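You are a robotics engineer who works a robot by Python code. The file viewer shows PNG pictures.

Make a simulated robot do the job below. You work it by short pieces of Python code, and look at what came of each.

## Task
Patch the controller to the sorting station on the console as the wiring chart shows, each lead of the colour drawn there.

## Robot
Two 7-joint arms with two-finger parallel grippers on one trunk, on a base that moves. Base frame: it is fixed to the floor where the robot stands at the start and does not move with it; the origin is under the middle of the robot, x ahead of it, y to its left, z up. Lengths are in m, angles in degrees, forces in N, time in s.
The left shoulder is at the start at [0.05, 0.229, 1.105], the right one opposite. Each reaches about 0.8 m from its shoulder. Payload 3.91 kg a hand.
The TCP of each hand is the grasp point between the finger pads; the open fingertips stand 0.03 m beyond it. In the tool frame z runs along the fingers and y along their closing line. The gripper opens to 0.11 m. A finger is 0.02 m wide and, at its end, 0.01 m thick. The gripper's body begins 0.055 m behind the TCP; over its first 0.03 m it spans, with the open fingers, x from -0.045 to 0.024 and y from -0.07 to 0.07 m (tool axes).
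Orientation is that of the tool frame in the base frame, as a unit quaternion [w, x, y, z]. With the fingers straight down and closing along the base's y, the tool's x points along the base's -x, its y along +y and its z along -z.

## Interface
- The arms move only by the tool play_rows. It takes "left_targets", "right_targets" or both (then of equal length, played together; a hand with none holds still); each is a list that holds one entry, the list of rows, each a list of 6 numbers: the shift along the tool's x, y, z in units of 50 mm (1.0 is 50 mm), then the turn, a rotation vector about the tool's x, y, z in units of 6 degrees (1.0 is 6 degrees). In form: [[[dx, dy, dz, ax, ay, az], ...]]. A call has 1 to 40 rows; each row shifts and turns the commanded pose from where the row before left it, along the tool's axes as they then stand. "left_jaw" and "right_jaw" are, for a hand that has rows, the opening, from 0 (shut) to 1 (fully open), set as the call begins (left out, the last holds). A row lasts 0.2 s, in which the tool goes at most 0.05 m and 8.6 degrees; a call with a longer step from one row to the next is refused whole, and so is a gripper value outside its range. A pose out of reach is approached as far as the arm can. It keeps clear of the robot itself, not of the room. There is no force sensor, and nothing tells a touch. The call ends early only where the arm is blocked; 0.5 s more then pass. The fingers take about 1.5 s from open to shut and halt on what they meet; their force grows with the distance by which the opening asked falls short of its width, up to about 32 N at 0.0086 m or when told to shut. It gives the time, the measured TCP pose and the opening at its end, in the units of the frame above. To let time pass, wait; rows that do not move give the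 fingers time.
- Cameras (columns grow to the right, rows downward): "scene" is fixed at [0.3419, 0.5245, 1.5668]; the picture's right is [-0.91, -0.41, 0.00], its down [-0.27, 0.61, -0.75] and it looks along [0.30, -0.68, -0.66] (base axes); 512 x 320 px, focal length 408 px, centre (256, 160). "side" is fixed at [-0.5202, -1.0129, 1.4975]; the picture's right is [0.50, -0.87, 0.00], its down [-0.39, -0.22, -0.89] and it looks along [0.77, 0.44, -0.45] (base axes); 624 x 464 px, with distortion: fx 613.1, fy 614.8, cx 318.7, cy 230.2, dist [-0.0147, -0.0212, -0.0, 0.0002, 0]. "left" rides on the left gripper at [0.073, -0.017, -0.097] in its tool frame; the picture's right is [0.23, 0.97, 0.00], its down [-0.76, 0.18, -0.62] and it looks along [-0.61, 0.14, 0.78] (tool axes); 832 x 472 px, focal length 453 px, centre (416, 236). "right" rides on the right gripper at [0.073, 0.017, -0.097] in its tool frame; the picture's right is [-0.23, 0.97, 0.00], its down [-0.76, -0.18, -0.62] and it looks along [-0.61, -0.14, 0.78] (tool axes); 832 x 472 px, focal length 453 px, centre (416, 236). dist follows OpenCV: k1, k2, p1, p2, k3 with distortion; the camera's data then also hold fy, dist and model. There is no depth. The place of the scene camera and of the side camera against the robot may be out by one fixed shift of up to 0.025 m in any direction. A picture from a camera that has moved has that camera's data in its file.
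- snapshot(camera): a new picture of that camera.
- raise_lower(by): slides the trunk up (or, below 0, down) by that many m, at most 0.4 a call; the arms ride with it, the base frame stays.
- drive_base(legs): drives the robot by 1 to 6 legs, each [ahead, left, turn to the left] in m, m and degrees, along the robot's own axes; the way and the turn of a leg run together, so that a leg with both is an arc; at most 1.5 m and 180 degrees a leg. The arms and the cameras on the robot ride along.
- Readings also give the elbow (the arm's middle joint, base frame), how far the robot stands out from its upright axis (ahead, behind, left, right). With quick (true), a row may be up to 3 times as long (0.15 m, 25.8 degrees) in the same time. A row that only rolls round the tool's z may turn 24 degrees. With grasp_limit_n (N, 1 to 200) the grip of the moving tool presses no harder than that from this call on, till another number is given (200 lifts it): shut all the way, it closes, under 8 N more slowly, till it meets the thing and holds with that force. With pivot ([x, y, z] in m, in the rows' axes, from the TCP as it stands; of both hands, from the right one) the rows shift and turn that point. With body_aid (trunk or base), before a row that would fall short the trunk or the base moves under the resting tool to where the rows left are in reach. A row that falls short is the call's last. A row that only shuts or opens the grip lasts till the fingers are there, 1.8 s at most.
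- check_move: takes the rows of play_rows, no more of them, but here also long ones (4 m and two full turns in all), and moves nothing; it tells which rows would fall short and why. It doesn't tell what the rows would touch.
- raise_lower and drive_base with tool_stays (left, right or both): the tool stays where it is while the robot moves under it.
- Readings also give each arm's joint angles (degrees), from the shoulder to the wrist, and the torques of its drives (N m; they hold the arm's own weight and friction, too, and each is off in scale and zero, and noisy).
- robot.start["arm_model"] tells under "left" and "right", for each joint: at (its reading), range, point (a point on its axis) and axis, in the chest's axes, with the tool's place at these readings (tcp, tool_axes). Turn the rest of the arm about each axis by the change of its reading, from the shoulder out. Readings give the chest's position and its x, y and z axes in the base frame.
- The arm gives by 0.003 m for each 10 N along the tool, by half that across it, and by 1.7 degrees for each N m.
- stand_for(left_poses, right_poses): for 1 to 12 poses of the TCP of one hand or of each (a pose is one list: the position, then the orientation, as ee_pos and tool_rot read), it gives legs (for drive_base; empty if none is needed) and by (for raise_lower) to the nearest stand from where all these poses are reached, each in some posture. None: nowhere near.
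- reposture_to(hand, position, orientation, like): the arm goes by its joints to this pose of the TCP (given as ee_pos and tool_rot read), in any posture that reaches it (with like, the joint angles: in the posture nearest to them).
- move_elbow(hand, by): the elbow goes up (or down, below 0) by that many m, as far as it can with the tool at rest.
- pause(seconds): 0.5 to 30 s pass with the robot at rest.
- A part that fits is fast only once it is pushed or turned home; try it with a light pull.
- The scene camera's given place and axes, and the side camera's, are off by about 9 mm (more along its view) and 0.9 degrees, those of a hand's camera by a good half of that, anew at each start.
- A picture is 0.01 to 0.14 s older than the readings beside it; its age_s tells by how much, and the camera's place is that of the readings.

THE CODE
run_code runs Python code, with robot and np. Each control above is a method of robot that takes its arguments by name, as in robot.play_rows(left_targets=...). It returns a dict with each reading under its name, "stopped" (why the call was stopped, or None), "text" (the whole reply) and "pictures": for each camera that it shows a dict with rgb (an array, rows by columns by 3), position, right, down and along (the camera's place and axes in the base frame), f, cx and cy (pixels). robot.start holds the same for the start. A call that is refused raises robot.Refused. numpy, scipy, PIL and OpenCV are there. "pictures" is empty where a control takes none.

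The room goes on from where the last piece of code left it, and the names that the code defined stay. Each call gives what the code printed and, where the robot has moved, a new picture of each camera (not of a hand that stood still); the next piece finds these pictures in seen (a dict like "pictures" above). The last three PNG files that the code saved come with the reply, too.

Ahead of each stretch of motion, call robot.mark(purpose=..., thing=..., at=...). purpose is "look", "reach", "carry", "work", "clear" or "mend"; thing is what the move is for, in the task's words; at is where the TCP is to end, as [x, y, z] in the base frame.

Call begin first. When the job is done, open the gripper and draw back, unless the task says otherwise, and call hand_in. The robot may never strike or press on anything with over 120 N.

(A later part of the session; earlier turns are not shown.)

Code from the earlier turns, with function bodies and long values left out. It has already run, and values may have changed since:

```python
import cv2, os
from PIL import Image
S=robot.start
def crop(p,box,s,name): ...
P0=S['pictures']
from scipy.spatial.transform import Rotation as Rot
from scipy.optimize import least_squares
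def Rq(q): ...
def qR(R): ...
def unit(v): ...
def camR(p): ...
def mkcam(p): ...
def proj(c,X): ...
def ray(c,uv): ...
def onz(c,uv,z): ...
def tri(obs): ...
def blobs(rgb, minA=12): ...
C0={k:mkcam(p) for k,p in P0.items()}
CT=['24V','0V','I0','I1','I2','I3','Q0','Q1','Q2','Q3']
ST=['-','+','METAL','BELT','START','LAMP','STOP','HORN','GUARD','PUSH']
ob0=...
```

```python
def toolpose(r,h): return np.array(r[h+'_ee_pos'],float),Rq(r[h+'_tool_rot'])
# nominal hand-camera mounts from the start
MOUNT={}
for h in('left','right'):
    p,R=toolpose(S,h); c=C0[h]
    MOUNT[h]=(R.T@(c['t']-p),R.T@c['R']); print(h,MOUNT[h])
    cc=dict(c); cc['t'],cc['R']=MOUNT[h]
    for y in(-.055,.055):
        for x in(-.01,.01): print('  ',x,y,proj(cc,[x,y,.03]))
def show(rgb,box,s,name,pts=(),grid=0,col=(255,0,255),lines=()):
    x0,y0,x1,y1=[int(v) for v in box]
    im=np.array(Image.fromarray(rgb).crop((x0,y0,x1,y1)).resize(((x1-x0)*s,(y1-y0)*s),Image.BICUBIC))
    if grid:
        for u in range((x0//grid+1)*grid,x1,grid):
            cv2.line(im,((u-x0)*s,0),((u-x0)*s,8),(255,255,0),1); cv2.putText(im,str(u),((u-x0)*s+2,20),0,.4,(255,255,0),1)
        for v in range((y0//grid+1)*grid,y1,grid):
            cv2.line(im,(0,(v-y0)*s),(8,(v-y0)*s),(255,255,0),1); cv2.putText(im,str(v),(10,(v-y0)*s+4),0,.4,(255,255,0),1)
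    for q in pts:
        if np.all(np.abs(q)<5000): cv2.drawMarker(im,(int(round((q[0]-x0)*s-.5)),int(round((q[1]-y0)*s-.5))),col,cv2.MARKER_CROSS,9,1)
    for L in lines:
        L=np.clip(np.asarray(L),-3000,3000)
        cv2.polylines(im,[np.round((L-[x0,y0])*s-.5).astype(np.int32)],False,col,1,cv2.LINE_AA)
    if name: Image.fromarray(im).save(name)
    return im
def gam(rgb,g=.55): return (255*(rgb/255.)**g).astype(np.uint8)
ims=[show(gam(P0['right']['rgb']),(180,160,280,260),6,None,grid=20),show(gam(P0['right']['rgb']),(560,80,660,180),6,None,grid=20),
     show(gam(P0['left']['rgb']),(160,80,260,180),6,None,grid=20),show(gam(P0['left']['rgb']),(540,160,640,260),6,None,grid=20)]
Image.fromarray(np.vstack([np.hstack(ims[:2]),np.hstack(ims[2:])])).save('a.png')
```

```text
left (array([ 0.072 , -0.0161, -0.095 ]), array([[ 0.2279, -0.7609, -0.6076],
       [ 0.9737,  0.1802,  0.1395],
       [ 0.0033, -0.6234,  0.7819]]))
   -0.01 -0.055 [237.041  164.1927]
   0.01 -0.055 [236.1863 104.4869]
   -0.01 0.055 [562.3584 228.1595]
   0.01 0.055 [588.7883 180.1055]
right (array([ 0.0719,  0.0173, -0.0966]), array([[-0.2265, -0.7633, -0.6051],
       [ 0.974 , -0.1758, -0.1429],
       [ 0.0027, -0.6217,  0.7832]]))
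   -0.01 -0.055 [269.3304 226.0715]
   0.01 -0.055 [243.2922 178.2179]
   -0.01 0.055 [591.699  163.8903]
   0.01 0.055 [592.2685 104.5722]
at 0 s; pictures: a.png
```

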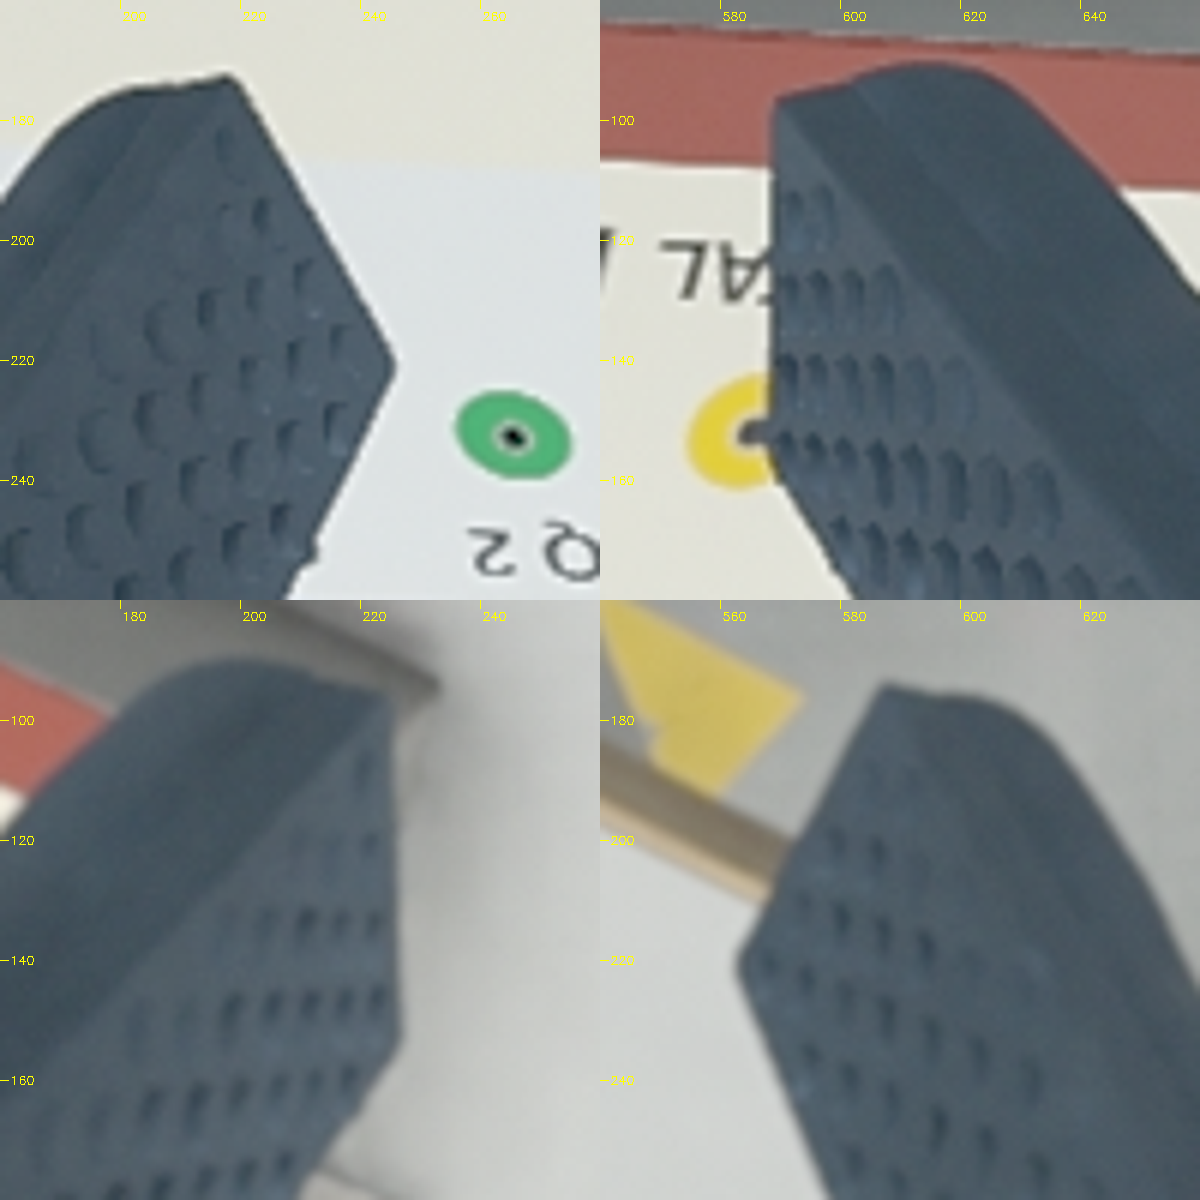

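```python
NOM={}
for h,sg in(('left',-1),('right',1)):
    M=np.array([[-sg*.2271,-.762,-.6064],[.9739,-sg*.178,-sg*.1412],[0,-.6225,.7826]]); u,s,vt=np.linalg.svd(M)
    NOM[h]=(np.array([.073,sg*.017,-.097]),u@vt)
def sockxyz(g,n):
    # g: x,y,z,yaw,pitch,gap,shift
    ex=np.array([np.cos(g[3]),np.sin(g[3]),0]); ey=np.array([-np.sin(g[3]),np.cos(g[3]),0])
    if n in CT: i=CT.index(n); a=g[5]/2; b=0
    else: i=ST.index(n); a=-g[5]/2; b=g[6]
    return g[:3]+a*ex+((4.5-i)*g[4]+b)*ey
def corr(c,d):
    c=dict(c); c['t']=c['t']+c['R']@d[:3]; c['R']=c['R']@Rot.from_rotvec(d[3:6]).as_matrix(); return c
CAMS=['scene','side','left','right']
free0={
 'redA':{'left':(1143/3,60+313/3),'scene':(50+938/5,130+775/5),'side':(130+91/5,140+317/5)},
 'redB':{'left':(1203/3,60+413/3),'scene':(50+840/5,130+800/5),'side':(130+96/5,140+285/5)},
 'c_fl_top':{'right':(416+1065/3,40+168/3),'scene':(50+1149/5,130+502/5),'side':(130+236/5,140+320/5)},
 'c_fl_bot':{'right':(416+963/3,40+103/3),'scene':(50+1146/5,130+565/5),'side':(130+242/5,140+410/5),'left':(699/3,60+102/3)},
 'c_fr_top':{'right':(354/3,178/3),'side':(130+911/5,140+689/5)},
 'c_fr_bot':{'right':(445/3,120/3),'side':(130+908/5,140+786/5)},
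 'c_bl_top':{'left':(506/3,60+660/3),'scene':(50+815/5,130+283/5)},
 'blue1':{'side':(295+610/5,260+400/5),'scene':(403.0,102.3)},
 'blue2':{'side':(295+553/5,260+460/5),'scene':(415.6,106.0)},
}
tips={'right':{(1,-1):(218.5,172.5),(-1,-1):(246,221),(1,1):(589.3,96.5),(-1,1):(588.3,157.5)},
      'left':{(1,-1):(225,96),(-1,-1):(227,153.5),(1,1):(587.5,174),(-1,1):(562.7,221)}}
def BA0():
    names=list(free0)
    x0=np.r_[[.54,-.28,.865,-.26,.045,.1,0],np.zeros(24),[.01,.055,.03],np.concatenate([tri([(C0[k],np.array(v)) for k,v in free0[n].items()])[0] for n in names])]
    def f(x):
        g=x[:7]; D={k:x[7+6*i:13+6*i] for i,k in enumerate(CAMS)}; fg=x[31:34]; r=[]
        Cc={k:corr(C0[k],D[k]) for k in CAMS}
        for k in ob0:
            for n,uv in ob0[k].items(): r+=list((proj(Cc[k],sockxyz(g,n))-uv)/.25)
        for j,n in enumerate(names):
            for k,uv in free0[n].items(): r+=list((proj(Cc[k],x[34+3*j:37+3*j])-uv)/.6)
        for h in tips:
            c=dict(C0[h]); c['t'],c['R']=NOM[h]; c=corr(c,D[h])
            for (a,b),uv in tips[h].items(): r+=list((proj(c,fg*[a,b,1])-uv)/1.)
        r+=list((fg-[.01,.055,.03])/[.001,.0015,.001])
        for k in CAMS:
            s=[.012]*3+[.01]*3 if k in('scene','side') else [.0035]*3+[.0055]*3
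            r+=list(D[k]/s)
        r.append(g[6]/.0003)
        return np.array(r)
    o=least_squares(f,x0); x=o.x; cov=np.linalg.inv(o.jac.T@o.jac); sd=np.sqrt(np.diag(cov))
    print('cost',o.cost,len(o.fun)); print('grid',x[:7],sd[:7]); print('finger',x[31:34])
    for i,k in enumerate(CAMS): print(k,x[7+6*i:13+6*i],sd[7+6*i:13+6*i])
    for j,n in enumerate(names): print(n,x[34+3*j:37+3*j])
    return x[:7],{k:x[7+6*i:13+6*i] for i,k in enumerate(CAMS)}
G,D=BA0()
for n in CT+ST: print(n,sockxyz(G,n))
```

```text
cost 21.287819241341424 184
grid [ 0.5448 -0.2808  0.8499 -0.2733  0.0463  0.1006  0.    ] [0.0016 0.0007 0.0024 0.0018 0.0001 0.0004 0.0001]
finger [0.0098 0.0572 0.03  ]
scene [ 0.0055  0.0067 -0.0122  0.0002  0.0063 -0.0105] [0.0046 0.0049 0.0038 0.0045 0.0042 0.0037]
side [-0.0023  0.016  -0.0194 -0.0005  0.0063 -0.0055] [0.0037 0.0036 0.0047 0.0022 0.0027 0.002 ]
left [ 0.0037  0.0034  0.0005  0.0046 -0.0101 -0.0018] [0.0004 0.0008 0.002  0.003  0.0022 0.0016]
right [ 0.0032  0.0019  0.0042  0.0001  0.0108 -0.0073] [0.0004 0.0007 0.002  0.0027 0.0019 0.0015]
redA [0.5481 0.1231 0.8054]
redB [0.5807 0.15   0.8059]
c_fl_top [ 0.5105 -0.0164  0.8486]
c_fl_bot [ 0.5101 -0.0166  0.8018]
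c_fr_top [ 0.3779 -0.49    0.8478]
c_fr_bot [ 0.3773 -0.4888  0.8012]
c_bl_top [ 0.7112 -0.0719  0.849 ]
blue1 [ 0.3455 -0.7322  0.8058]
blue2 [ 0.303  -0.7274  0.8053]
24V [ 0.6495 -0.0938  0.8499]
0V [ 0.637  -0.1384  0.8499]
I0 [ 0.6245 -0.183   0.8499]
I1 [ 0.612  -0.2276  0.8499]
I2 [ 0.5995 -0.2721  0.8499]
I3 [ 0.587  -0.3167  0.8499]
Q0 [ 0.5745 -0.3613  0.8499]
Q1 [ 0.562  -0.4059  0.8499]
Q2 [ 0.5495 -0.4505  0.8499]
Q3 [ 0.537  -0.495   0.8499]
- [ 0.5526 -0.0666  0.8499]
+ [ 0.5401 -0.1112  0.8499]
METAL [ 0.5277 -0.1558  0.8499]
BELT [ 0.5152 -0.2004  0.8499]
START [ 0.5027 -0.2449  0.8499]
LAMP [ 0.4902 -0.2895  0.8499]
STOP [ 0.4777 -0.3341  0.8499]
HORN [ 0.4652 -0.3787  0.8499]
GUARD [ 0.4527 -0.4233  0.8499]
PUSH [ 0.4402 -0.4678  0.8499]
at 0 s; pictures: none, as the robot has not moved
```

```python
def ortho(c,z,xr,yr,res=.001,name=None,grid=.05,pts=()):
    # picture up = +x, left = +y
    xs=np.arange(xr[1],xr[0],-res)-res/2; ys=np.arange(yr[1],yr[0],-res)-res/2
    X,Y=np.meshgrid(xs,ys,indexing='ij'); W=np.stack([X,Y,np.full_like(X,z)],-1)
    uv=proj(c,W)-.5; back=((W-c['t'])@c['R'])[...,2]<0; uv[back]=-10
    im=cv2.remap(c['rgb'],uv[...,0].astype(np.float32),uv[...,1].astype(np.float32),cv2.INTER_CUBIC)
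    if grid:
        ov=im.copy()
        for x in np.arange(np.ceil(xr[0]/grid)*grid,xr[1],grid):
            v=int(round((xr[1]-x)/res)); cv2.line(ov,(0,v),(im.shape[1],v),(0,255,255),1); cv2.putText(im,'%.2f'%x,(2,v-2),0,.4,(255,0,255),1); cv2.putText(ov,'%.2f'%x,(2,v-2),0,.4,(255,0,255),1)
        for y in np.arange(np.ceil(yr[0]/grid)*grid,yr[1],grid):
            u=int(round((yr[1]-y)/res)); cv2.line(ov,(u,0),(u,im.shape[0]),(0,255,255),1); cv2.putText(im,'%.2f'%y,(u+2,12),0,.4,(255,0,255),1); cv2.putText(ov,'%.2f'%y,(u+2,12),0,.4,(255,0,255),1)
        im=cv2.addWeighted(im,.75,ov,.25,0)
    for q in pts: cv2.drawMarker(im,(int(round((yr[1]-q[1])/res-.5)),int(round((xr[1]-q[0])/res-.5))),(255,0,255),cv2.MARKER_CROSS,9,1)
    if name: Image.fromarray(im).save(name)
    return im
CC={k:corr(C0[k],D[k]) for k in CAMS}
ortho(CC['scene'],.806,(.45,1.1),(-.3,.45),.0006,'a.png')
ortho(CC['side'],.806,(.2,.85),(-1.05,-.3),.0006,'b.png')
a=ortho(CC['side'],.801,(.1,1.2),(-1.1,.6),.0012,'c.png',grid=.1)
```

```text
at 0 s; pictures: a.png, b.png, c.png
```

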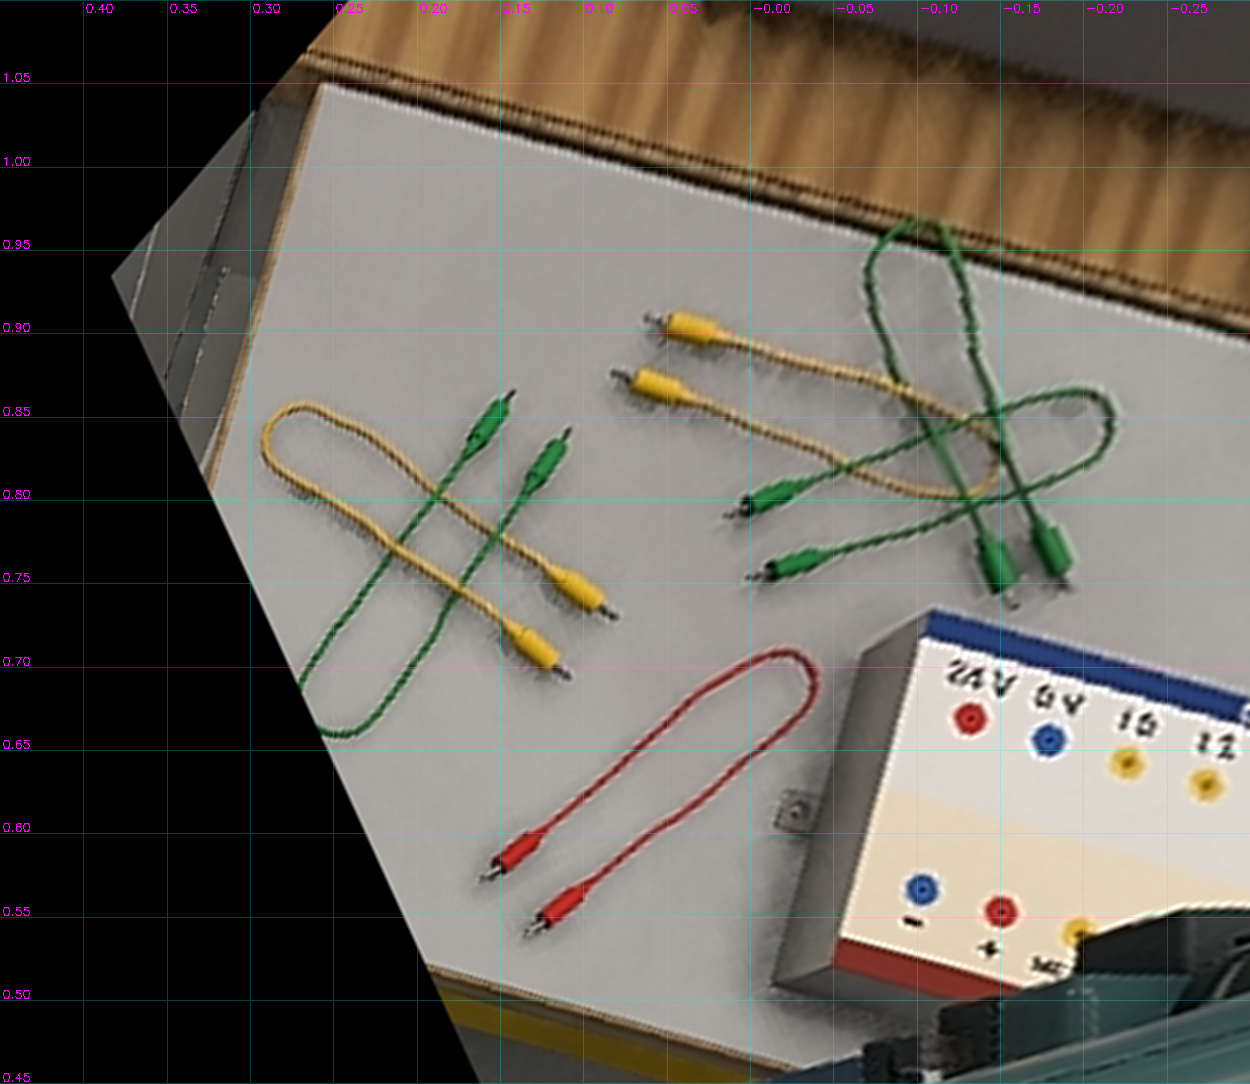

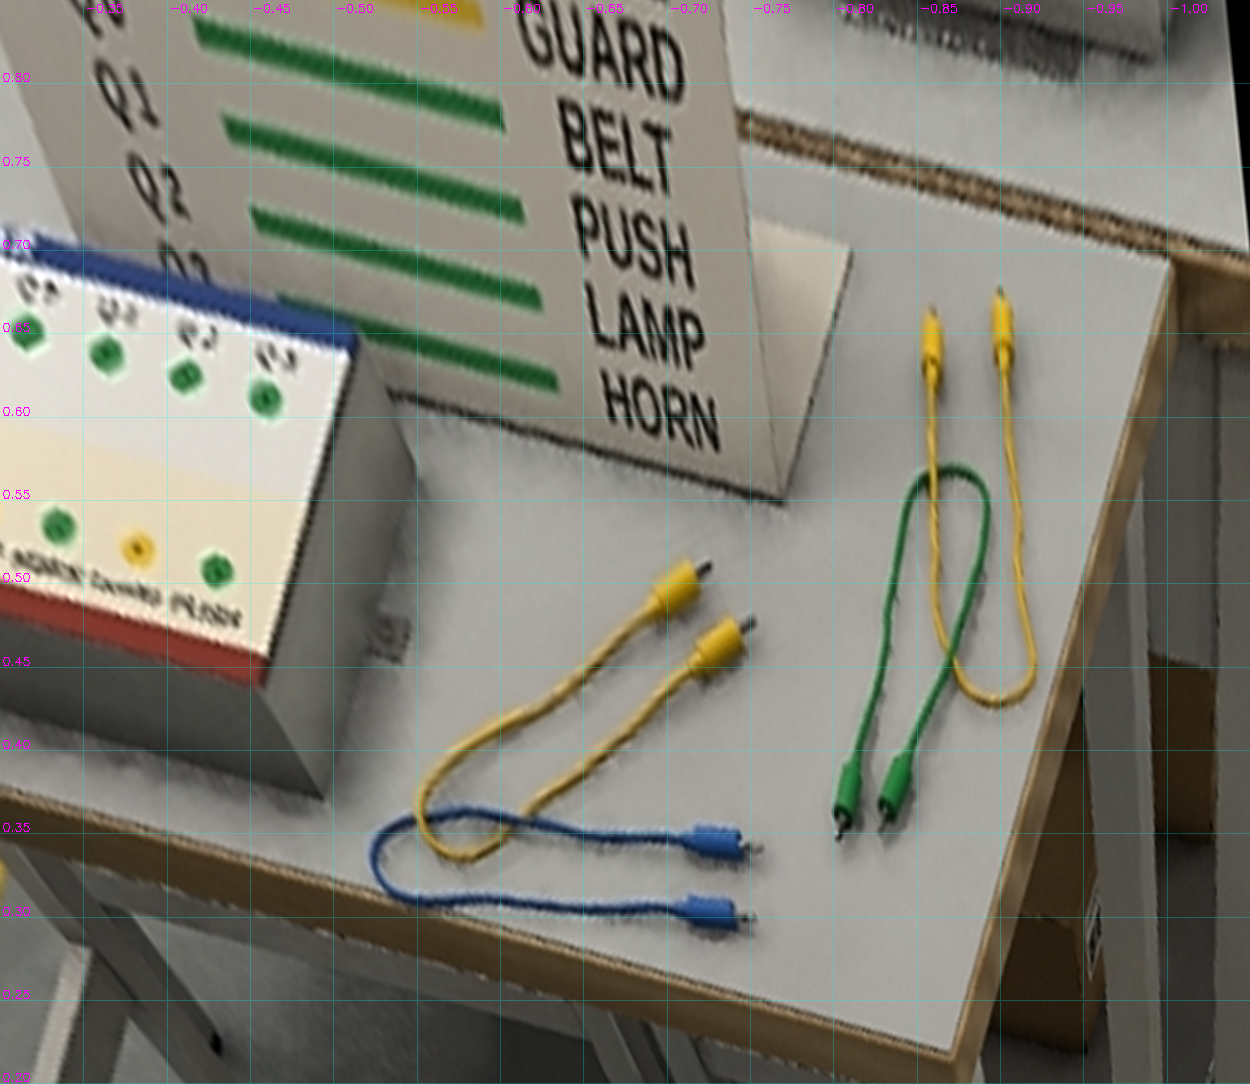

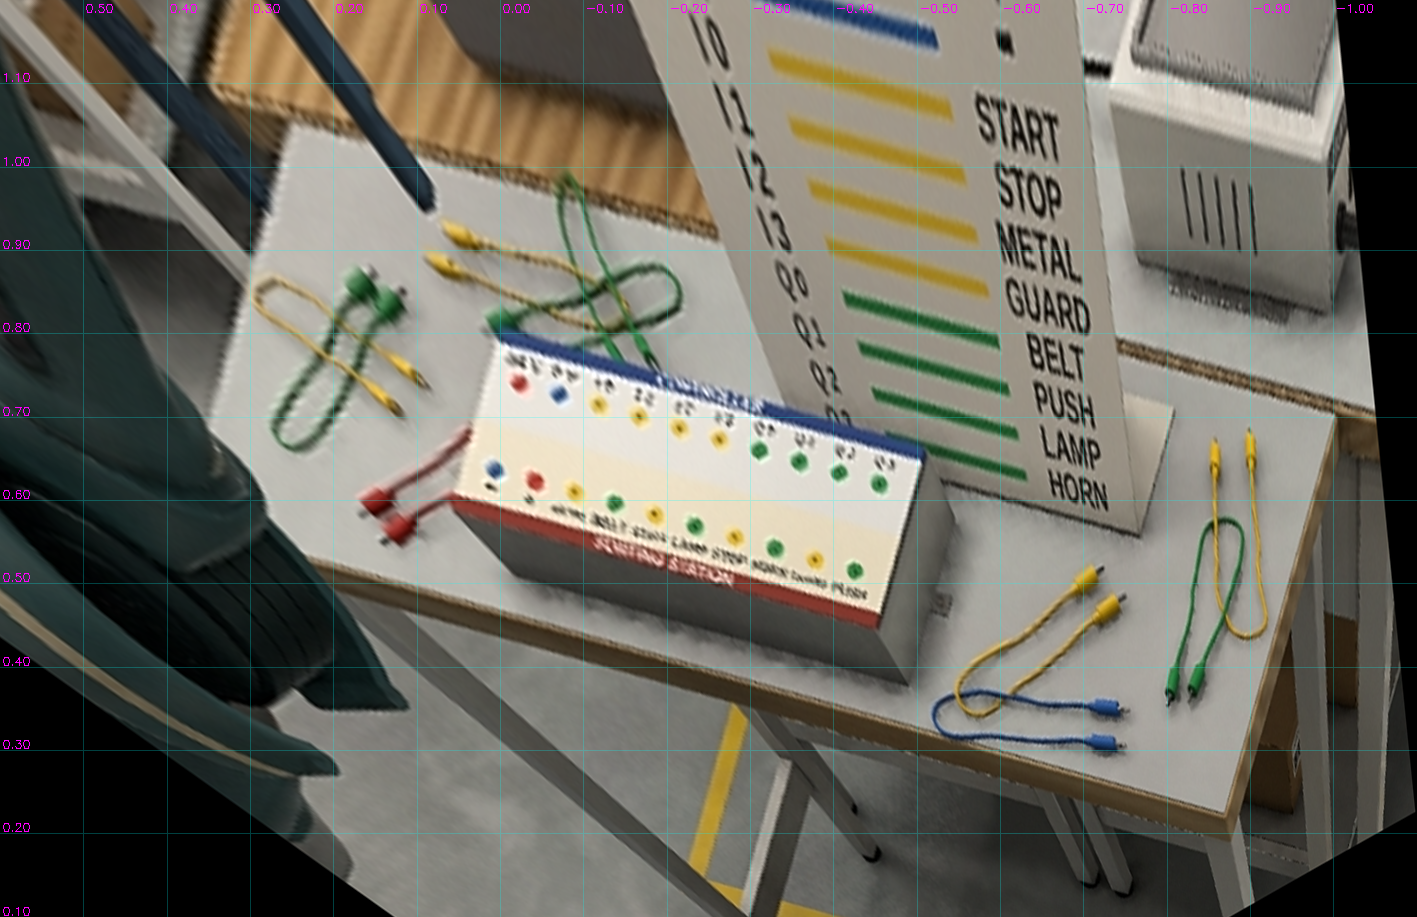

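```python
AM=S['arm_model']
def hat(w): return np.array([[0,-w[2],w[1]],[w[2],0,-w[0]],[-w[1],w[0],0]])
def rexp(w):
    a=np.linalg.norm(w)
    if a<1e-12: return np.eye(3)
    K=hat(w/a); return np.eye(3)+np.sin(a)*K+(1-np.cos(a))*K@K
def rlog(R): return Rot.from_matrix(R).as_rotvec()
def Rz(deg): return rexp(np.array([0,0,np.radians(deg)]))
ARM={}
for h in AM:
    m=AM[h]; M=np.array(m['tool_axes']).T; u,s,vt=np.linalg.svd(M)
    ARM[h]=dict(q0=np.radians(m['at']),lim=np.radians(m['range']),pt=np.array(m['point']),ax=np.array([unit(a) for a in m['axis']]),tcp=np.array(m['tcp']),R=u@vt)
def fk(h,q,full=False):
    A=ARM[h]; R=np.eye(3); t=np.zeros(3); P=[];W=[]
    for i in range(7):
        P.append(R@A['pt'][i]+t); W.append(R@A['ax'][i])
        Ri=rexp(A['ax'][i]*(q[i]-A['q0'][i])); t=t+R@(A['pt'][i]-Ri@A['pt'][i]); R=R@Ri
    p=R@A['tcp']+t; Rt=R@A['R']
    if full:
        P=np.array(P);W=np.array(W); J=np.vstack([np.cross(W,p-P).T,W.T]); return p,Rt,J,P
    return p,Rt
def ik(h,p,R,q,it=60,center=.0):
    A=ARM[h]; lo,hi=A['lim'].T; q=q.copy(); mid=(lo+hi)/2; half=(hi-lo)/2
    for k in range(it):
        pp,RR,J,P=fk(h,q,True); e=np.r_[p-pp,.25*rlog(R@RR.T)]; J[3:]*=.25
        Ji=J.T@np.linalg.inv(J@J.T+1e-4*np.eye(6)); dq=Ji@e
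        if center and k<it-4:
            s=(q-mid)/half; dq+=(np.eye(7)-Ji@J)@(-center*s**5)
        n=np.abs(dq).max()
        if n>.4: dq*=.4/n
        q=np.clip(q+dq,lo,hi)
        if np.linalg.norm(e)<2e-4 and n<2e-3: break
    pp,RR=fk(h,q); err=np.linalg.norm(np.r_[p-pp,.25*rlog(R@RR.T)])
    return q,err
def margin(h,q):
    lo,hi=ARM[h]['lim'].T; return np.degrees(np.minimum(q-lo,hi-q).min())
YAW=np.degrees(G[3]); TO=np.array([G[0],G[1],0]); TR=Rz(YAW)
def T2B(u,v,z=0): return TO+TR@np.array([u,v,z])
def B2T(p): return TR.T@(np.asarray(p,float)-TO)
# chart corners, knee, table
for n,a,b in [('chart TL',(320+215/5,100+57/5),(220+104/5,207/5)),('chart BR',(320+752/5,100+965/5),(220+625/5,425/5))]:
    X,e=tri([(CC['side'],np.array(a)),(CC['scene'],np.array(b))]); print(n,X,B2T(X),e)
print('chart BL',B2T(onz(CC['scene'],(220+262/5,695/5),.801)),'back',B2T(onz(CC['scene'],(220+68/5,600/5),.801)))
for n,uv in [('knee',(140,440)),('knee front',(163,436)),('waist',(25,350))]:
    d=ray(CC['side'],uv); t=CC['side']['t']; print(n,[t+d*(y-t[1])/d[1] for y in(-.1,0)])
for n,uv in [('leg FL',(146,394)),('leg BL',(236,343)),('x',(378,418))]: print(n,B2T(onz(CC['side'],uv,0)))
for p in[(1.05,.257),(.70,-1.0),(.22,-.87),(.52,.19)]: print(B2T([*p,0]))
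crop(gam(P0['side']['rgb'],.7),(0,120,320,464),3,'a.png')
for h in ARM:
    p,R,J,P=fk(h,np.radians([0,0,0,2,0,0,0]),True); print(h,p,R,P)
```

```text
chart TL [ 0.7878 -0.3949  1.0775] [ 0.2648 -0.0442  1.0775] [array([ 0.0716, -0.1456]), array([0.0366, 0.1451])]
chart BR [ 0.5555 -0.7674  0.8012] [ 0.1416 -0.4656  0.8012] [array([-0.5771,  0.7733]), array([-0.1845, -0.5273])]
chart BL [ 0.1455 -0.0478  0.801 ] back [ 0.2993 -0.0431  0.801 ]
knee [array([ 0.209 , -0.1   ,  0.3525]), array([0.2904, 0.    , 0.2291])]
knee front [array([ 0.2831, -0.1   ,  0.3013]), array([0.3725, 0.    , 0.1723])]
waist [array([-0.0158, -0.1   ,  0.7773]), array([0.0413, 0.    , 0.6999])]
leg FL [-0.0984  0.5982  0.    ]
leg BL [0.311  0.6101 0.    ]
x [ 0.4003 -0.0493  0.    ]
[0.3412 0.6543 0.    ]
[ 0.3436 -0.6506  0.    ]
[-0.1537 -0.655   0.    ]
[-0.151   0.4467  0.    ]
left [ 0.0671  0.2291 -0.8003] [[-0.9994  0.      0.0348]
 [ 0.      1.      0.    ]
 [-0.0348  0.     -0.9994]] [[ 0.05    0.1646  0.    ]
 [ 0.05    0.229   0.    ]
 [ 0.05    0.229  -0.093 ]
 [ 0.07    0.229  -0.31  ]
 [ 0.0533  0.2291 -0.4066]
 [ 0.0604  0.229  -0.6105]
 [ 0.0623  0.229  -0.6654]]
right [ 0.0671 -0.2289 -0.8004] [[-0.9994 -0.      0.035 ]
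 [-0.      1.      0.    ]
 [-0.035   0.     -0.9994]] [[ 0.05   -0.1646  0.    ]
 [ 0.05   -0.229   0.    ]
 [ 0.05   -0.229  -0.093 ]
 [ 0.07   -0.229  -0.3099]
 [ 0.0533 -0.2289 -0.4066]
 [ 0.0604 -0.229  -0.6105]
 [ 0.0624 -0.2289 -0.6654]]
at 0 s; pictures: a.png
```

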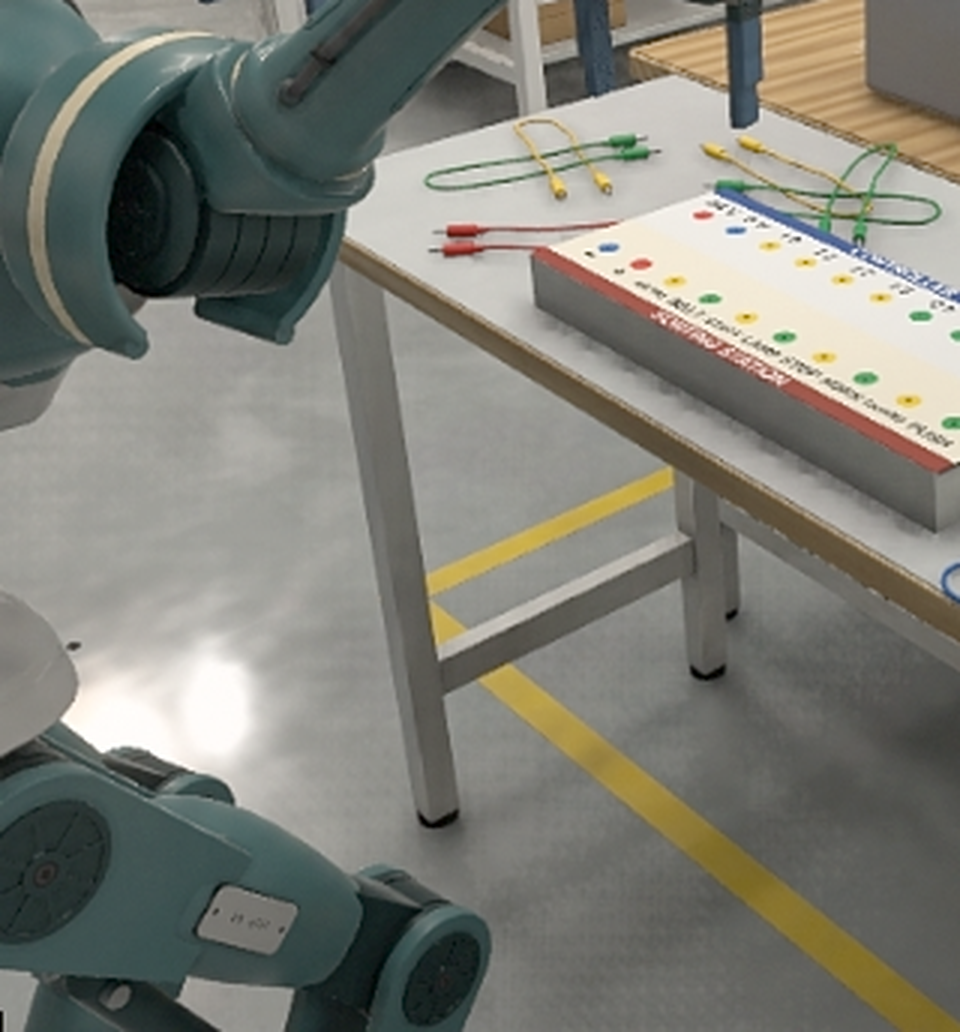

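```python
ZT=.801; RP=.007
UP=np.array([0,0,1.])
def hd(deg): return np.array([np.cos(np.radians(deg)),np.sin(np.radians(deg)),0.])
def R_pick(a,alpha,cfg):
    # a: pin direction (level); tool leans toward a by alpha; cfg 1: pin on the tool's -x side, cfg 2: on +x
    al=np.radians(alpha); z=np.sin(al)*a-np.cos(al)*UP; x=(np.cos(al)*a+np.sin(al)*UP)*(-1 if cfg==1 else 1)
    return np.stack([x,np.cross(z,x),z],1)
def R_ins(head,beta,cfg):
    # pin down; the tool points along heading 'head' (table frame), beta from the vertical
    f=hd(head+YAW); b=np.radians(beta); z=np.sin(b)*f-np.cos(b)*UP; x=(np.cos(b)*f+np.sin(b)*UP)*(1 if cfg==1 else -1)
    return np.stack([x,np.cross(z,x),z],1)
def stand(u,v,head,z):
    p=T2B(u,v,z); return p,Rz(head+YAW)
def tochest(st,p,R): return st[1].T@(p-st[0]),st[1].T@R
def mj(t): t=np.clip(t,0,1); return t*t*t*(10-15*t+6*t*t)
def ss(t): t=np.clip(t,0,1); return t-np.sin(2*np.pi*t)/(2*np.pi)*.75
def path(p0,R0,segs,n):
    # segs: (p or None, R or None, first row, last row[, via-axis sign]); the stretches overlap, so the path flows
    dp=[];dr=[];p=np.array(p0,float);R=R0
    for s in segs:
        if s[0] is not None: dp.append((np.asarray(s[0])-p,s[2],s[3])); p=np.asarray(s[0],float)
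        if s[1] is not None:
            w=rlog(s[1]@R.T)
            if len(s)>4 and s[4]=='long': w=w-2*np.pi*unit(w)
            dr.append((w,s[2],s[3])); R=s[1]
    out=[]
    for k in range(n+1):
        pp=np.array(p0,float); RR=R0
        for d,a,b in dp: pp=pp+d*ss((k-a)/(b-a))
        for w,a,b in dr: RR=rexp(w*ss((k-a)/(b-a)))@RR
        out.append((pp,RR))
    return out
def rows_of(P):
    return [[float(v) for v in np.r_[P[i][1].T@(P[i+1][0]-P[i][0])/.05,np.degrees(rlog(P[i][1].T@P[i+1][1]))/6]] for i in range(len(P)-1)]
def peak(P):
    r=np.array(rows_of(P)); return round(np.linalg.norm(r[:,:3],axis=1).max()*.05,4),round(np.linalg.norm(r[:,3:],axis=1).max()*6,1)
def follow(h,P,q,st,center=.05):
    Q=[];E=[]
    for p,R in P:
        q,e=ik(h,*tochest(st,p,R),q,it=12,center=center); Q.append(q);E.append(e)
    return np.array(Q),np.array(E)
rng=np.random.default_rng(0)
def bestik(h,p,R,st,n=12):
    out=[]; lo,hi=ARM[h]['lim'].T
    for i in range(n):
        q,e=ik(h,*tochest(st,p,R),lo+(hi-lo)*rng.uniform(.15,.85,7),it=60,center=.15)
        if e<.002: out.append((round(margin(h,q)),np.degrees(q).round().astype(int).tolist(),(st[0]+st[1]@fk(h,q,True)[3][3])[2].round(2)))
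    out.sort(key=lambda o:-o[0]); res=[]
    for o in out:
        if all(np.abs(np.array(o[1])-r[1]).max()>40 for r in res): res.append(o)
    return res
st=stand(-.47,.2,0,1.2)
def tcp_at(g,R): return np.asarray(g)-R@np.array([0,0,.022])
for nm,g,a in [('red',(.556,.113),128),('YL1',(.708,.128),-127),('GL1',(.824,.121),-37),('YL2',(.869,.058),75),('GL2',(.761,-.023),108),('GL3',(.76,-.148),-155)]:
    for u in(-.47,-.40):
        R=R_pick(hd(a),25,1); print(nm,u,bestik('left',tcp_at([*g,.808],R),R,stand(u,.2,0,1.15))[:2])
for head in(0,-25):
    R=R_ins(head,65,1); print('ins L',head,bestik('left',tcp_at(sockxyz(G,'+')+[0,0,.018],R),R,st))
    for u in(-.1,0,.1): print('hold',u,bestik('left',tcp_at(T2B(u,.3,1.38),R),R,st)[:2])
for head in(90,70):
    R=R_ins(head,40,2); print('ins R',head,bestik('right',tcp_at(sockxyz(G,'24V')+[0,0,.018],R),R,st))
    print('grab',bestik('right',tcp_at(T2B(0,.3,.93),R),R,st))
```

```text
red -0.47 [(24, [82, 32, -107, 97, -87, 91, 28], np.float64(1.11)), (21, [82, 33, -106, 97, 92, -92, -151], np.float64(1.1))]
red -0.4 [(24, [80, 38, -107, 112, -91, 91, 40], np.float64(1.1)), (23, [78, 38, -105, 112, 89, -92, -140], np.float64(1.09))]
YL1 -0.47 [(42, [76, 43, -95, 67, -68, 73, 86], np.float64(1.09)), (5, [91, -18, 122, 67, 86, 84, 20], np.float64(1.14))]
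YL1 -0.4 [(45, [70, 55, -89, 89, 104, -70, -84], np.float64(1.08)), (44, [69, 55, -88, 89, -76, 71, 96], np.float64(1.08))]
GL1 -0.47 [(61, [68, 41, -81, 70, 73, -54, 9], np.float64(1.06)), (34, [40, 20, -17, 70, 33, -81, -12], np.float64(0.94))]
GL1 -0.4 [(53, [60, 52, -75, 91, 64, -58, 19], np.float64(1.05)), (30, [28, 28, -18, 91, 36, -85, -4], np.float64(0.91))]
YL2 -0.47 []
YL2 -0.4 [(27, [77, 4, -98, 29, -111, 87, -60], np.float64(1.08)), (14, [61, -9, -6, 29, -23, -95, 100], np.float64(1.02))]
GL2 -0.47 []
GL2 -0.4 [(17, [78, -2, -102, 36, -95, 98, -17], np.float64(1.08)), (2, [56, -21, 2, 36, -31, -112, 136], np.float64(1.0))]
GL3 -0.47 []
GL3 -0.4 []
ins L 0 [(30, [17, 7, -71, 105, -43, -83, -109], np.float64(0.9))]
hold -0.1 [(18, [146, 36, -81, 123, 86, -97, -94], np.float64(1.42)), (17, [145, 36, -80, 123, -94, 98, 86], np.float64(1.42))]
hold 0 [(26, [137, 34, -86, 112, 73, -89, -103], np.float64(1.4)), (25, [135, 34, -85, 112, -107, 90, 77], np.float64(1.39))]
hold 0.1 [(33, [126, 29, -86, 94, -116, 82, 66], np.float64(1.37)), (30, [123, 29, -82, 94, 62, -85, -115], np.float64(1.36))]
ins L -25 [(29, [28, 24, -79, 115, -26, -63, -111], np.float64(0.94)), (11, [9, 17, -59, 115, 153, 54, 48], np.float64(0.9)), (0, [-24, -23, -23, 115, -5, -36, 153], np.float64(0.93))]
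hold -0.1 [(17, [127, 49, -62, 127, 88, -84, -118], np.float64(1.34)), (17, [129, 49, -64, 127, -92, 83, 62], np.float64(1.34))]
hold 0 [(31, [120, 46, -69, 113, -101, 76, 51], np.float64(1.32)), (31, [117, 45, -65, 113, 77, -78, -130], np.float64(1.31))]
hold 0.1 [(46, [113, 38, -69, 95, -106, 69, 38], np.float64(1.31)), (32, [122, 40, -82, 95, 80, -62, -140], np.float64(1.33))]
ins R 90 [(47, [72, 25, -94, 74, -69, 47, 125], np.float64(1.11)), (45, [56, 22, -66, 74, 88, -62, -52], np.float64(1.04))]
grab [(39, [63, 16, -73, 86, 83, -60, -30], np.float64(1.07))]
ins R 70 [(52, [65, 29, -85, 87, 79, -42, -17], np.float64(1.08)), (35, [34, 12, -36, 87, 51, -74, -33], np.float64(0.95)), (25, [35, 13, -38, 87, -127, 73, 147], np.float64(0.96)), (8, [100, 15, -139, 87, -25, 8, 125], np.float64(1.24))]
grab [(43, [72, 20, -88, 96, 67, -48, 8], np.float64(1.11)), (11, [93, 16, -113, 96, -103, 29, -161], np.float64(1.21)), (4, [115, -1, -143, 96, 68, 0, 54], np.float64(1.32))]
at 0 s; pictures: none, as the robot has not moved
```

```python
st0=(np.array([0,0.001,1.1042]),np.eye(3))
pL,RL=toolpose(S,'left'); pR,RR=toolpose(S,'right')
Rp=R_pick(hd(128),25,1); pp=tcp_at([.556,.113,.808],Rp)
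for head,beta in[(0,65),(-25,65),(-40,65)]:
    Ri=R_ins(head,beta,1)
    P=path(pL,RL,[(pp,Rp,0,12),(tcp_at(T2B(-.05,.3,1.38),Ri),Ri,12,24),(tcp_at(sockxyz(G,'+')+[0,0,.018],Ri),None,24,36)],36)
    Q,E=follow('left',P,ARM['left']['q0'],st0)
    print(head,beta,np.degrees(Q[[12,24,36]]).round(),E.max().round(4))
    r=robot.check_move(left_targets=[rows_of(P)]); print(r)
```

```text
0 65 [[  85.   -5. -113.   29.  -81.   99.  -19.]
 [ 135.   17.  -86.   69.  -98.   70.   44.]
 [  91.   -1. -118.   94. -163.   70.  112.]] 0.0
{'stopped': None, 'text': 'every row is in reach', 'every row is in reach': '', 'pictures': {}}
-25 65 [[  85.   -5. -113.   29.  -81.   99.  -19.]
 [ 126.   22.  -76.   65.  -81.   64.   13.]
 [  63.   18.  -85.   98. -164.   45.   62.]] 0.0263
{'stopped': None, 'text': 'every row is in reach', 'every row is in reach': '', 'pictures': {}}
-40 65 [[  85.   -5. -113.   29.  -81.   99.  -19.]
 [ 122.   21.  -70.   56.  -68.   67.   -9.]
 [  63.   21.  -83.   93. -145.   28.   34.]] 0.0
{'stopped': None, 'text': 'every row is in reach', 'every row is in reach': '', 'pictures': {}}
at 0 s; pictures: scene, side
```

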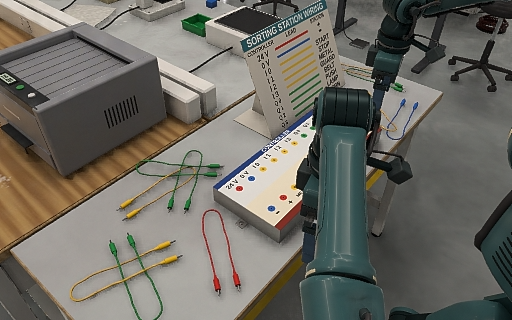

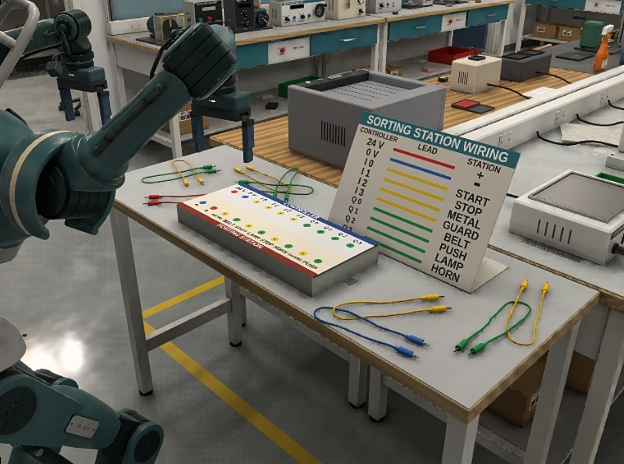

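```python
for dx,dy,z in[(0.05,0,1.1),(0.1,0,1.1),(.1,-.05,1.1),(.1,0,1.03)]:
    st=(np.array([dx,dy,z]),np.eye(3))
    for head,beta in[(-10,55),(-25,60),(-40,60)]:
        Ri=R_ins(head,beta,1); Rp=R_pick(hd(128),90-beta,1); pp=tcp_at([.556,.113,.808],Rp)
        P=path(pL+[dx,dy,z-1.1042],RL,[(pp,Rp,0,12),(tcp_at(T2B(-.05,.3,1.38),Ri),Ri,12,24),(tcp_at(sockxyz(G,'+')+[0,0,.018],Ri),None,24,36)],36)
        Q,E=follow('left',P,ARM['left']['q0'],st,center=.1)
        print(dx,dy,z,head,beta,np.degrees(Q[[12,24,36]]).round().astype(int).tolist(),E.max().round(4),round(min(margin('left',q) for q in Q)))
```

```text
0.05 0 1.1 -10 55 [[87, -3, -116, 42, -78, 105, -9], [137, 18, -81, 67, -84, 79, 32], [90, 6, -111, 105, -155, 66, 98]] 0.0001 9
0.05 0 1.1 -25 60 [[89, 2, -114, 51, -78, 101, -6], [131, 24, -76, 71, -78, 71, 18], [70, 18, -93, 107, -164, 54, 70]] 0.0063 0
0.05 0 1.1 -40 60 [[89, 2, -114, 51, -78, 101, -6], [127, 24, -73, 63, -66, 72, -2], [63, 23, -83, 104, -148, 40, 39]] 0.0 13
0.1 0 1.1 -10 55 [[91, 4, -118, 64, -73, 101, 4], [139, 22, -79, 77, -83, 82, 39], [93, 3, -114, 113, -155, 73, 106]] 0.0001 9
0.1 0 1.1 -25 60 [[92, 8, -116, 70, -75, 97, 6], [133, 28, -74, 81, -79, 73, 26], [75, 18, -101, 116, -164, 61, 81]] 0.0281 0
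0.1 0 1.1 -40 60 [[92, 8, -116, 70, -75, 97, 6], [129, 29, -72, 75, -66, 71, 7], [59, 24, -82, 114, -156, 47, 45]] 0.0 8
0.1 -0.05 1.1 -10 55 [[93, 12, -119, 71, -76, 100, 2], [139, 29, -79, 80, -82, 83, 35], [89, 15, -112, 121, -160, 74, 101]] 0.0001 4
0.1 -0.05 1.1 -25 60 [[93, 16, -116, 76, -78, 96, 4], [132, 35, -73, 83, -76, 75, 22], [63, 28, -89, 123, -164, 60, 67]] 0.0301 0
0.1 -0.05 1.1 -40 60 [[93, 16, -116, 76, -78, 96, 4], [129, 35, -72, 76, -63, 74, 2], [55, 33, -78, 119, -152, 44, 38]] 0.0 12
0.1 0 1.03 -10 55 [[102, 5, -120, 68, -65, 104, 3], [146, 13, -81, 55, -78, 86, 27], [104, 5, -108, 116, -144, 72, 104]] 0.0 11
0.1 0 1.03 -25 60 [[102, 9, -118, 73, -67, 100, 5], [140, 20, -75, 61, -73, 79, 17], [87, 17, -98, 120, -157, 63, 81]] 0.0 7
0.1 0 1.03 -40 60 [[102, 9, -118, 73, -67, 100, 5], [137, 20, -73, 54, -61, 79, -1], [76, 25, -87, 118, -147, 49, 53]] 0.0 13
at 0 s; pictures: none, as the robot has not moved
```

```python
Rw=R_ins(80,40,2); pw=tcp_at(T2B(-.03,-.03,.98),Rw)
q,e=ik('right',*tochest(st0,pw,Rw),np.radians([72,25,-94,74,-69,47,125]),center=.1); print(np.degrees(q).round(),e)
LOG=[]
def keep(r):
    global last
    last=r; LOG.append(r)
    if r.get('stopped'): print('STOPPED',r['stopped'])
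    return r
robot.mark(purpose='reach',thing='red lead, second plug',at=[float(v) for v in pw])
r=keep(robot.reposture_to(hand='right',position=[float(v) for v in pw],orientation=qR(Rw),like=[float(v) for v in np.degrees(q)]))
print(r['text']); print(pw,qR(Rw))
Rp=R_pick(hd(128),28,1); pp=tcp_at([.556,.113,.808],Rp); pre=pp-Rp[:,2]*.02+UP*.06
p0,R0=toolpose(r,'left')
P=path(p0,R0,[(pre,None,2,22),(None,Rp,0,22)],22); print(peak(P))
P=path(p0,R0,[(pre,None,4,28),(None,Rp,0,28)],28); print(peak(P))
print(robot.check_move(left_targets=[rows_of(P)])['text'])
```

```text
[ 93.  72. -87.  94. -61.  67. 133.] 1.9042045313412915e-05
clock: 5.7
left_ee_pos: [0.3973, 0.1232, 1.0954]
left_tool_rot: [0.0, -0.001, 1.0, 0.001]
left_width: 0.1102
left_joint angles: [109.9, 35.8, -81.2, 104.8, -68.6, 104.9, -106.8]
left_joint torques: [12.44, -0.91, 3.59, -1.37, 0.0, -0.07, -0.17]
left_elbow: [0.2982, 0.3932, 1.2018]
right_ee_pos: [0.501, -0.314, 0.9973]
right_tool_rot: [0.29, -0.5, 0.796, 0.182]
right_width: 0.11
right_joint angles: [88.0, 71.9, -81.4, 93.9, -62.2, 67.6, 133.6]
right_joint torques: [10.36, 0.43, 6.42, 0.4, 0.42, -0.5, -0.05]
right_elbow: [0.1664, -0.5176, 1.1109]
trunk travel left (down, up): [-0.325, 0.178]
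robot x, y, heading: [0.0004, 0.0014, -0.1]
stands out: [0.572, 0.295, 0.456, 0.577]
chest position: [0.0012, 0.0003, 1.1086]
chest axes: [[1.0, 0.0, -0.0001], [0.0, 1.0, 0.0], [0.0001, 0.0, 1.0]]
[ 0.5017 -0.3144  0.9969] [0.2895126508411916, -0.500314079844272, 0.795429470832624, 0.18209943284759914]
(np.float64(0.0223), np.float64(10.2))
(np.float64(0.0187), np.float64(8.1))
every row is in reach
at 6 s; pictures: scene, right, side
```

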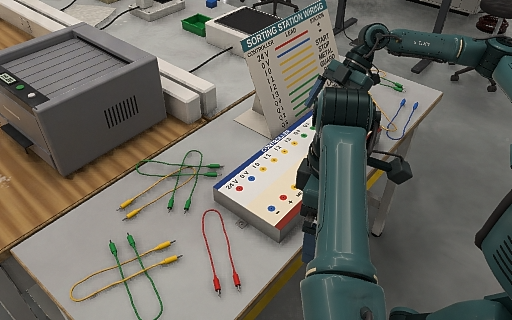

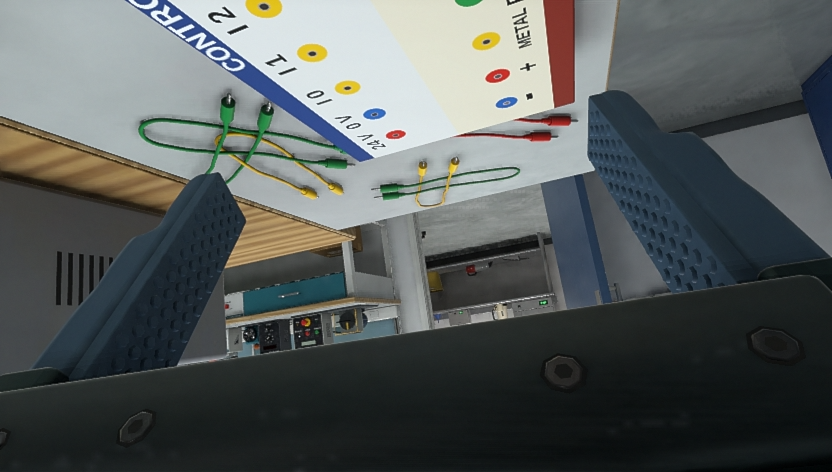

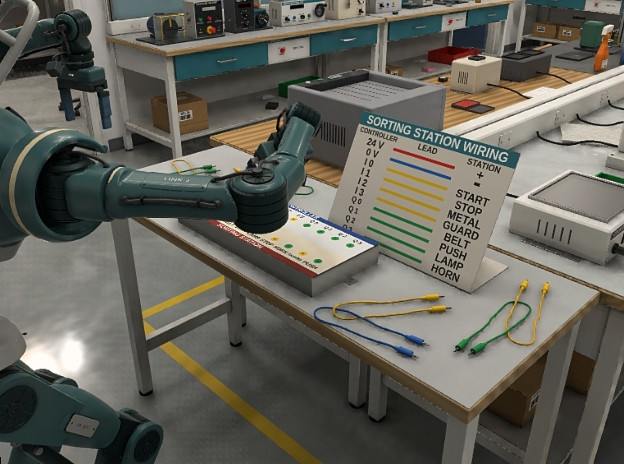

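```python
V1=seen['right']
p,R=toolpose(last,'right'); c=mkcam(V1); print(R.T@(c['t']-p),np.degrees(rlog(NOM['right'][1].T@R.T@c['R'])))
def mark(pur,thing,at): robot.mark(purpose=pur,thing=thing,at=[round(float(v),4) for v in at])
def play(L=None,R=None,lj=None,rj=None,**kw):
    a={}
    if L is not None: a['left_targets']=[rows_of(L)]
    if R is not None: a['right_targets']=[rows_of(R)]
    if lj is not None: a['left_jaw']=float(min(1,lj/.11))
    if rj is not None: a['right_jaw']=float(min(1,rj/.11))
    r=keep(robot.play_rows(**a,**kw))
    for h,P in(('left',L),('right',R)):
        if P is not None:
            p,Rm=toolpose(r,h); print(h,'t',r['clock'],'off mm',(1e3*(p-P[-1][0])).round(1),'deg',np.degrees(rlog(Rm@P[-1][1].T)).round(2),'w',r[h+'_width'],'q',r[h+'_joint angles'],'chest z',r['chest position'][2])
    return r
mark('reach','red lead, first plug',pre)
r=play(L=P,lj=.034)
print(r['pictures'].keys())
```

```text
[ 0.0743  0.0141 -0.0975] [-0.0363  0.1547 -0.0482]
left t 11.8 off mm [ 1.2 -0.1 -0.2] deg [-0.11  0.15 -0.19] w 0.0337 q [91.3, -11.6, -118.3, 18.0, -74.1, 108.2, -25.9] chest z 1.1046
dict_keys([])
at 12 s; pictures: scene, left, side
```

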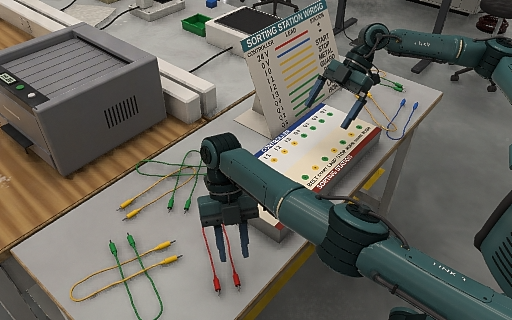

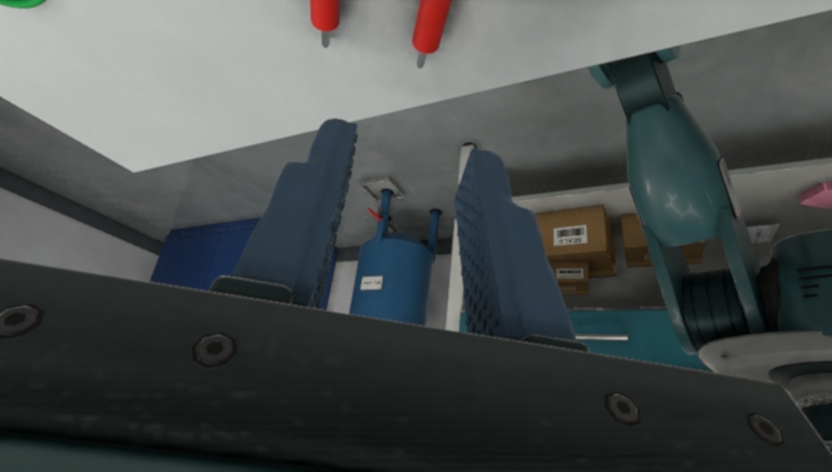

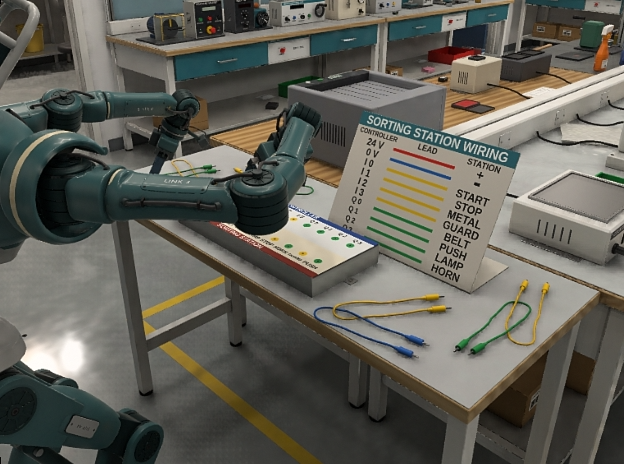

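```python
V2=seen['left']
def camtool(v,h):
    c=mkcam(v); R=c['R']@NOM[h][1].T; return c['t']-R@NOM[h][0],R
def fkpose(r,h):
    p,R=fk(h,np.radians(r[h+'_joint angles'])); Rc=Rz(r['robot x, y, heading'][2]); Rc=np.array(r['chest axes']).T
    return np.array(r['chest position'])+Rc@p,Rc@R
for nm,r_,v,h,pc in[('start',S,P0['left'],'left',None),('start',S,P0['right'],'right',None),('1',LOG[0],V1,'right',pw),('2',LOG[1],V2,'left',pre)]:
    print(nm,h,'ee',toolpose(r_,h)[0],'cam',camtool(v,h)[0],'fk',fkpose(r_,h)[0],'cmd',pc,np.degrees(rlog(camtool(v,h)[1]@toolpose(r_,h)[1].T)))
show(V2['rgb'],(290,0,480,90),7,'a.png',grid=20)
show(V1['rgb'],(180,70,420,220),6,'b.png',grid=20)
show(V1['rgb'],(370,90,610,220),6,'c.png',grid=20)
```

```text
start left ee [0.3972 0.1233 1.0955] cam [0.3983 0.124  1.0936] fk [0.3982 0.1253 1.0947] cmd None [-0.16   -0.1013  0.0422]
start right ee [ 0.3891 -0.2755  1.0931] cam [ 0.39   -0.2754  1.0926] fk [ 0.3891 -0.2731  1.0922] cmd None [-0.1445  0.0981  0.0361]
1 right ee [ 0.501  -0.314   0.9973] cam [ 0.5028 -0.3162  0.997 ] fk [ 0.503  -0.3143  0.9969] cmd [ 0.5017 -0.3144  0.9969] [ 0.0398 -0.0465  0.1544]
2 left ee [0.5693 0.0974 0.9049] cam [0.5672 0.0973 0.9046] fk [0.569  0.0987 0.9055] cmd [0.5681 0.0975 0.9051] [ 0.1542  0.091  -0.0164]
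at 12 s; pictures: a.png, b.png, c.png
```

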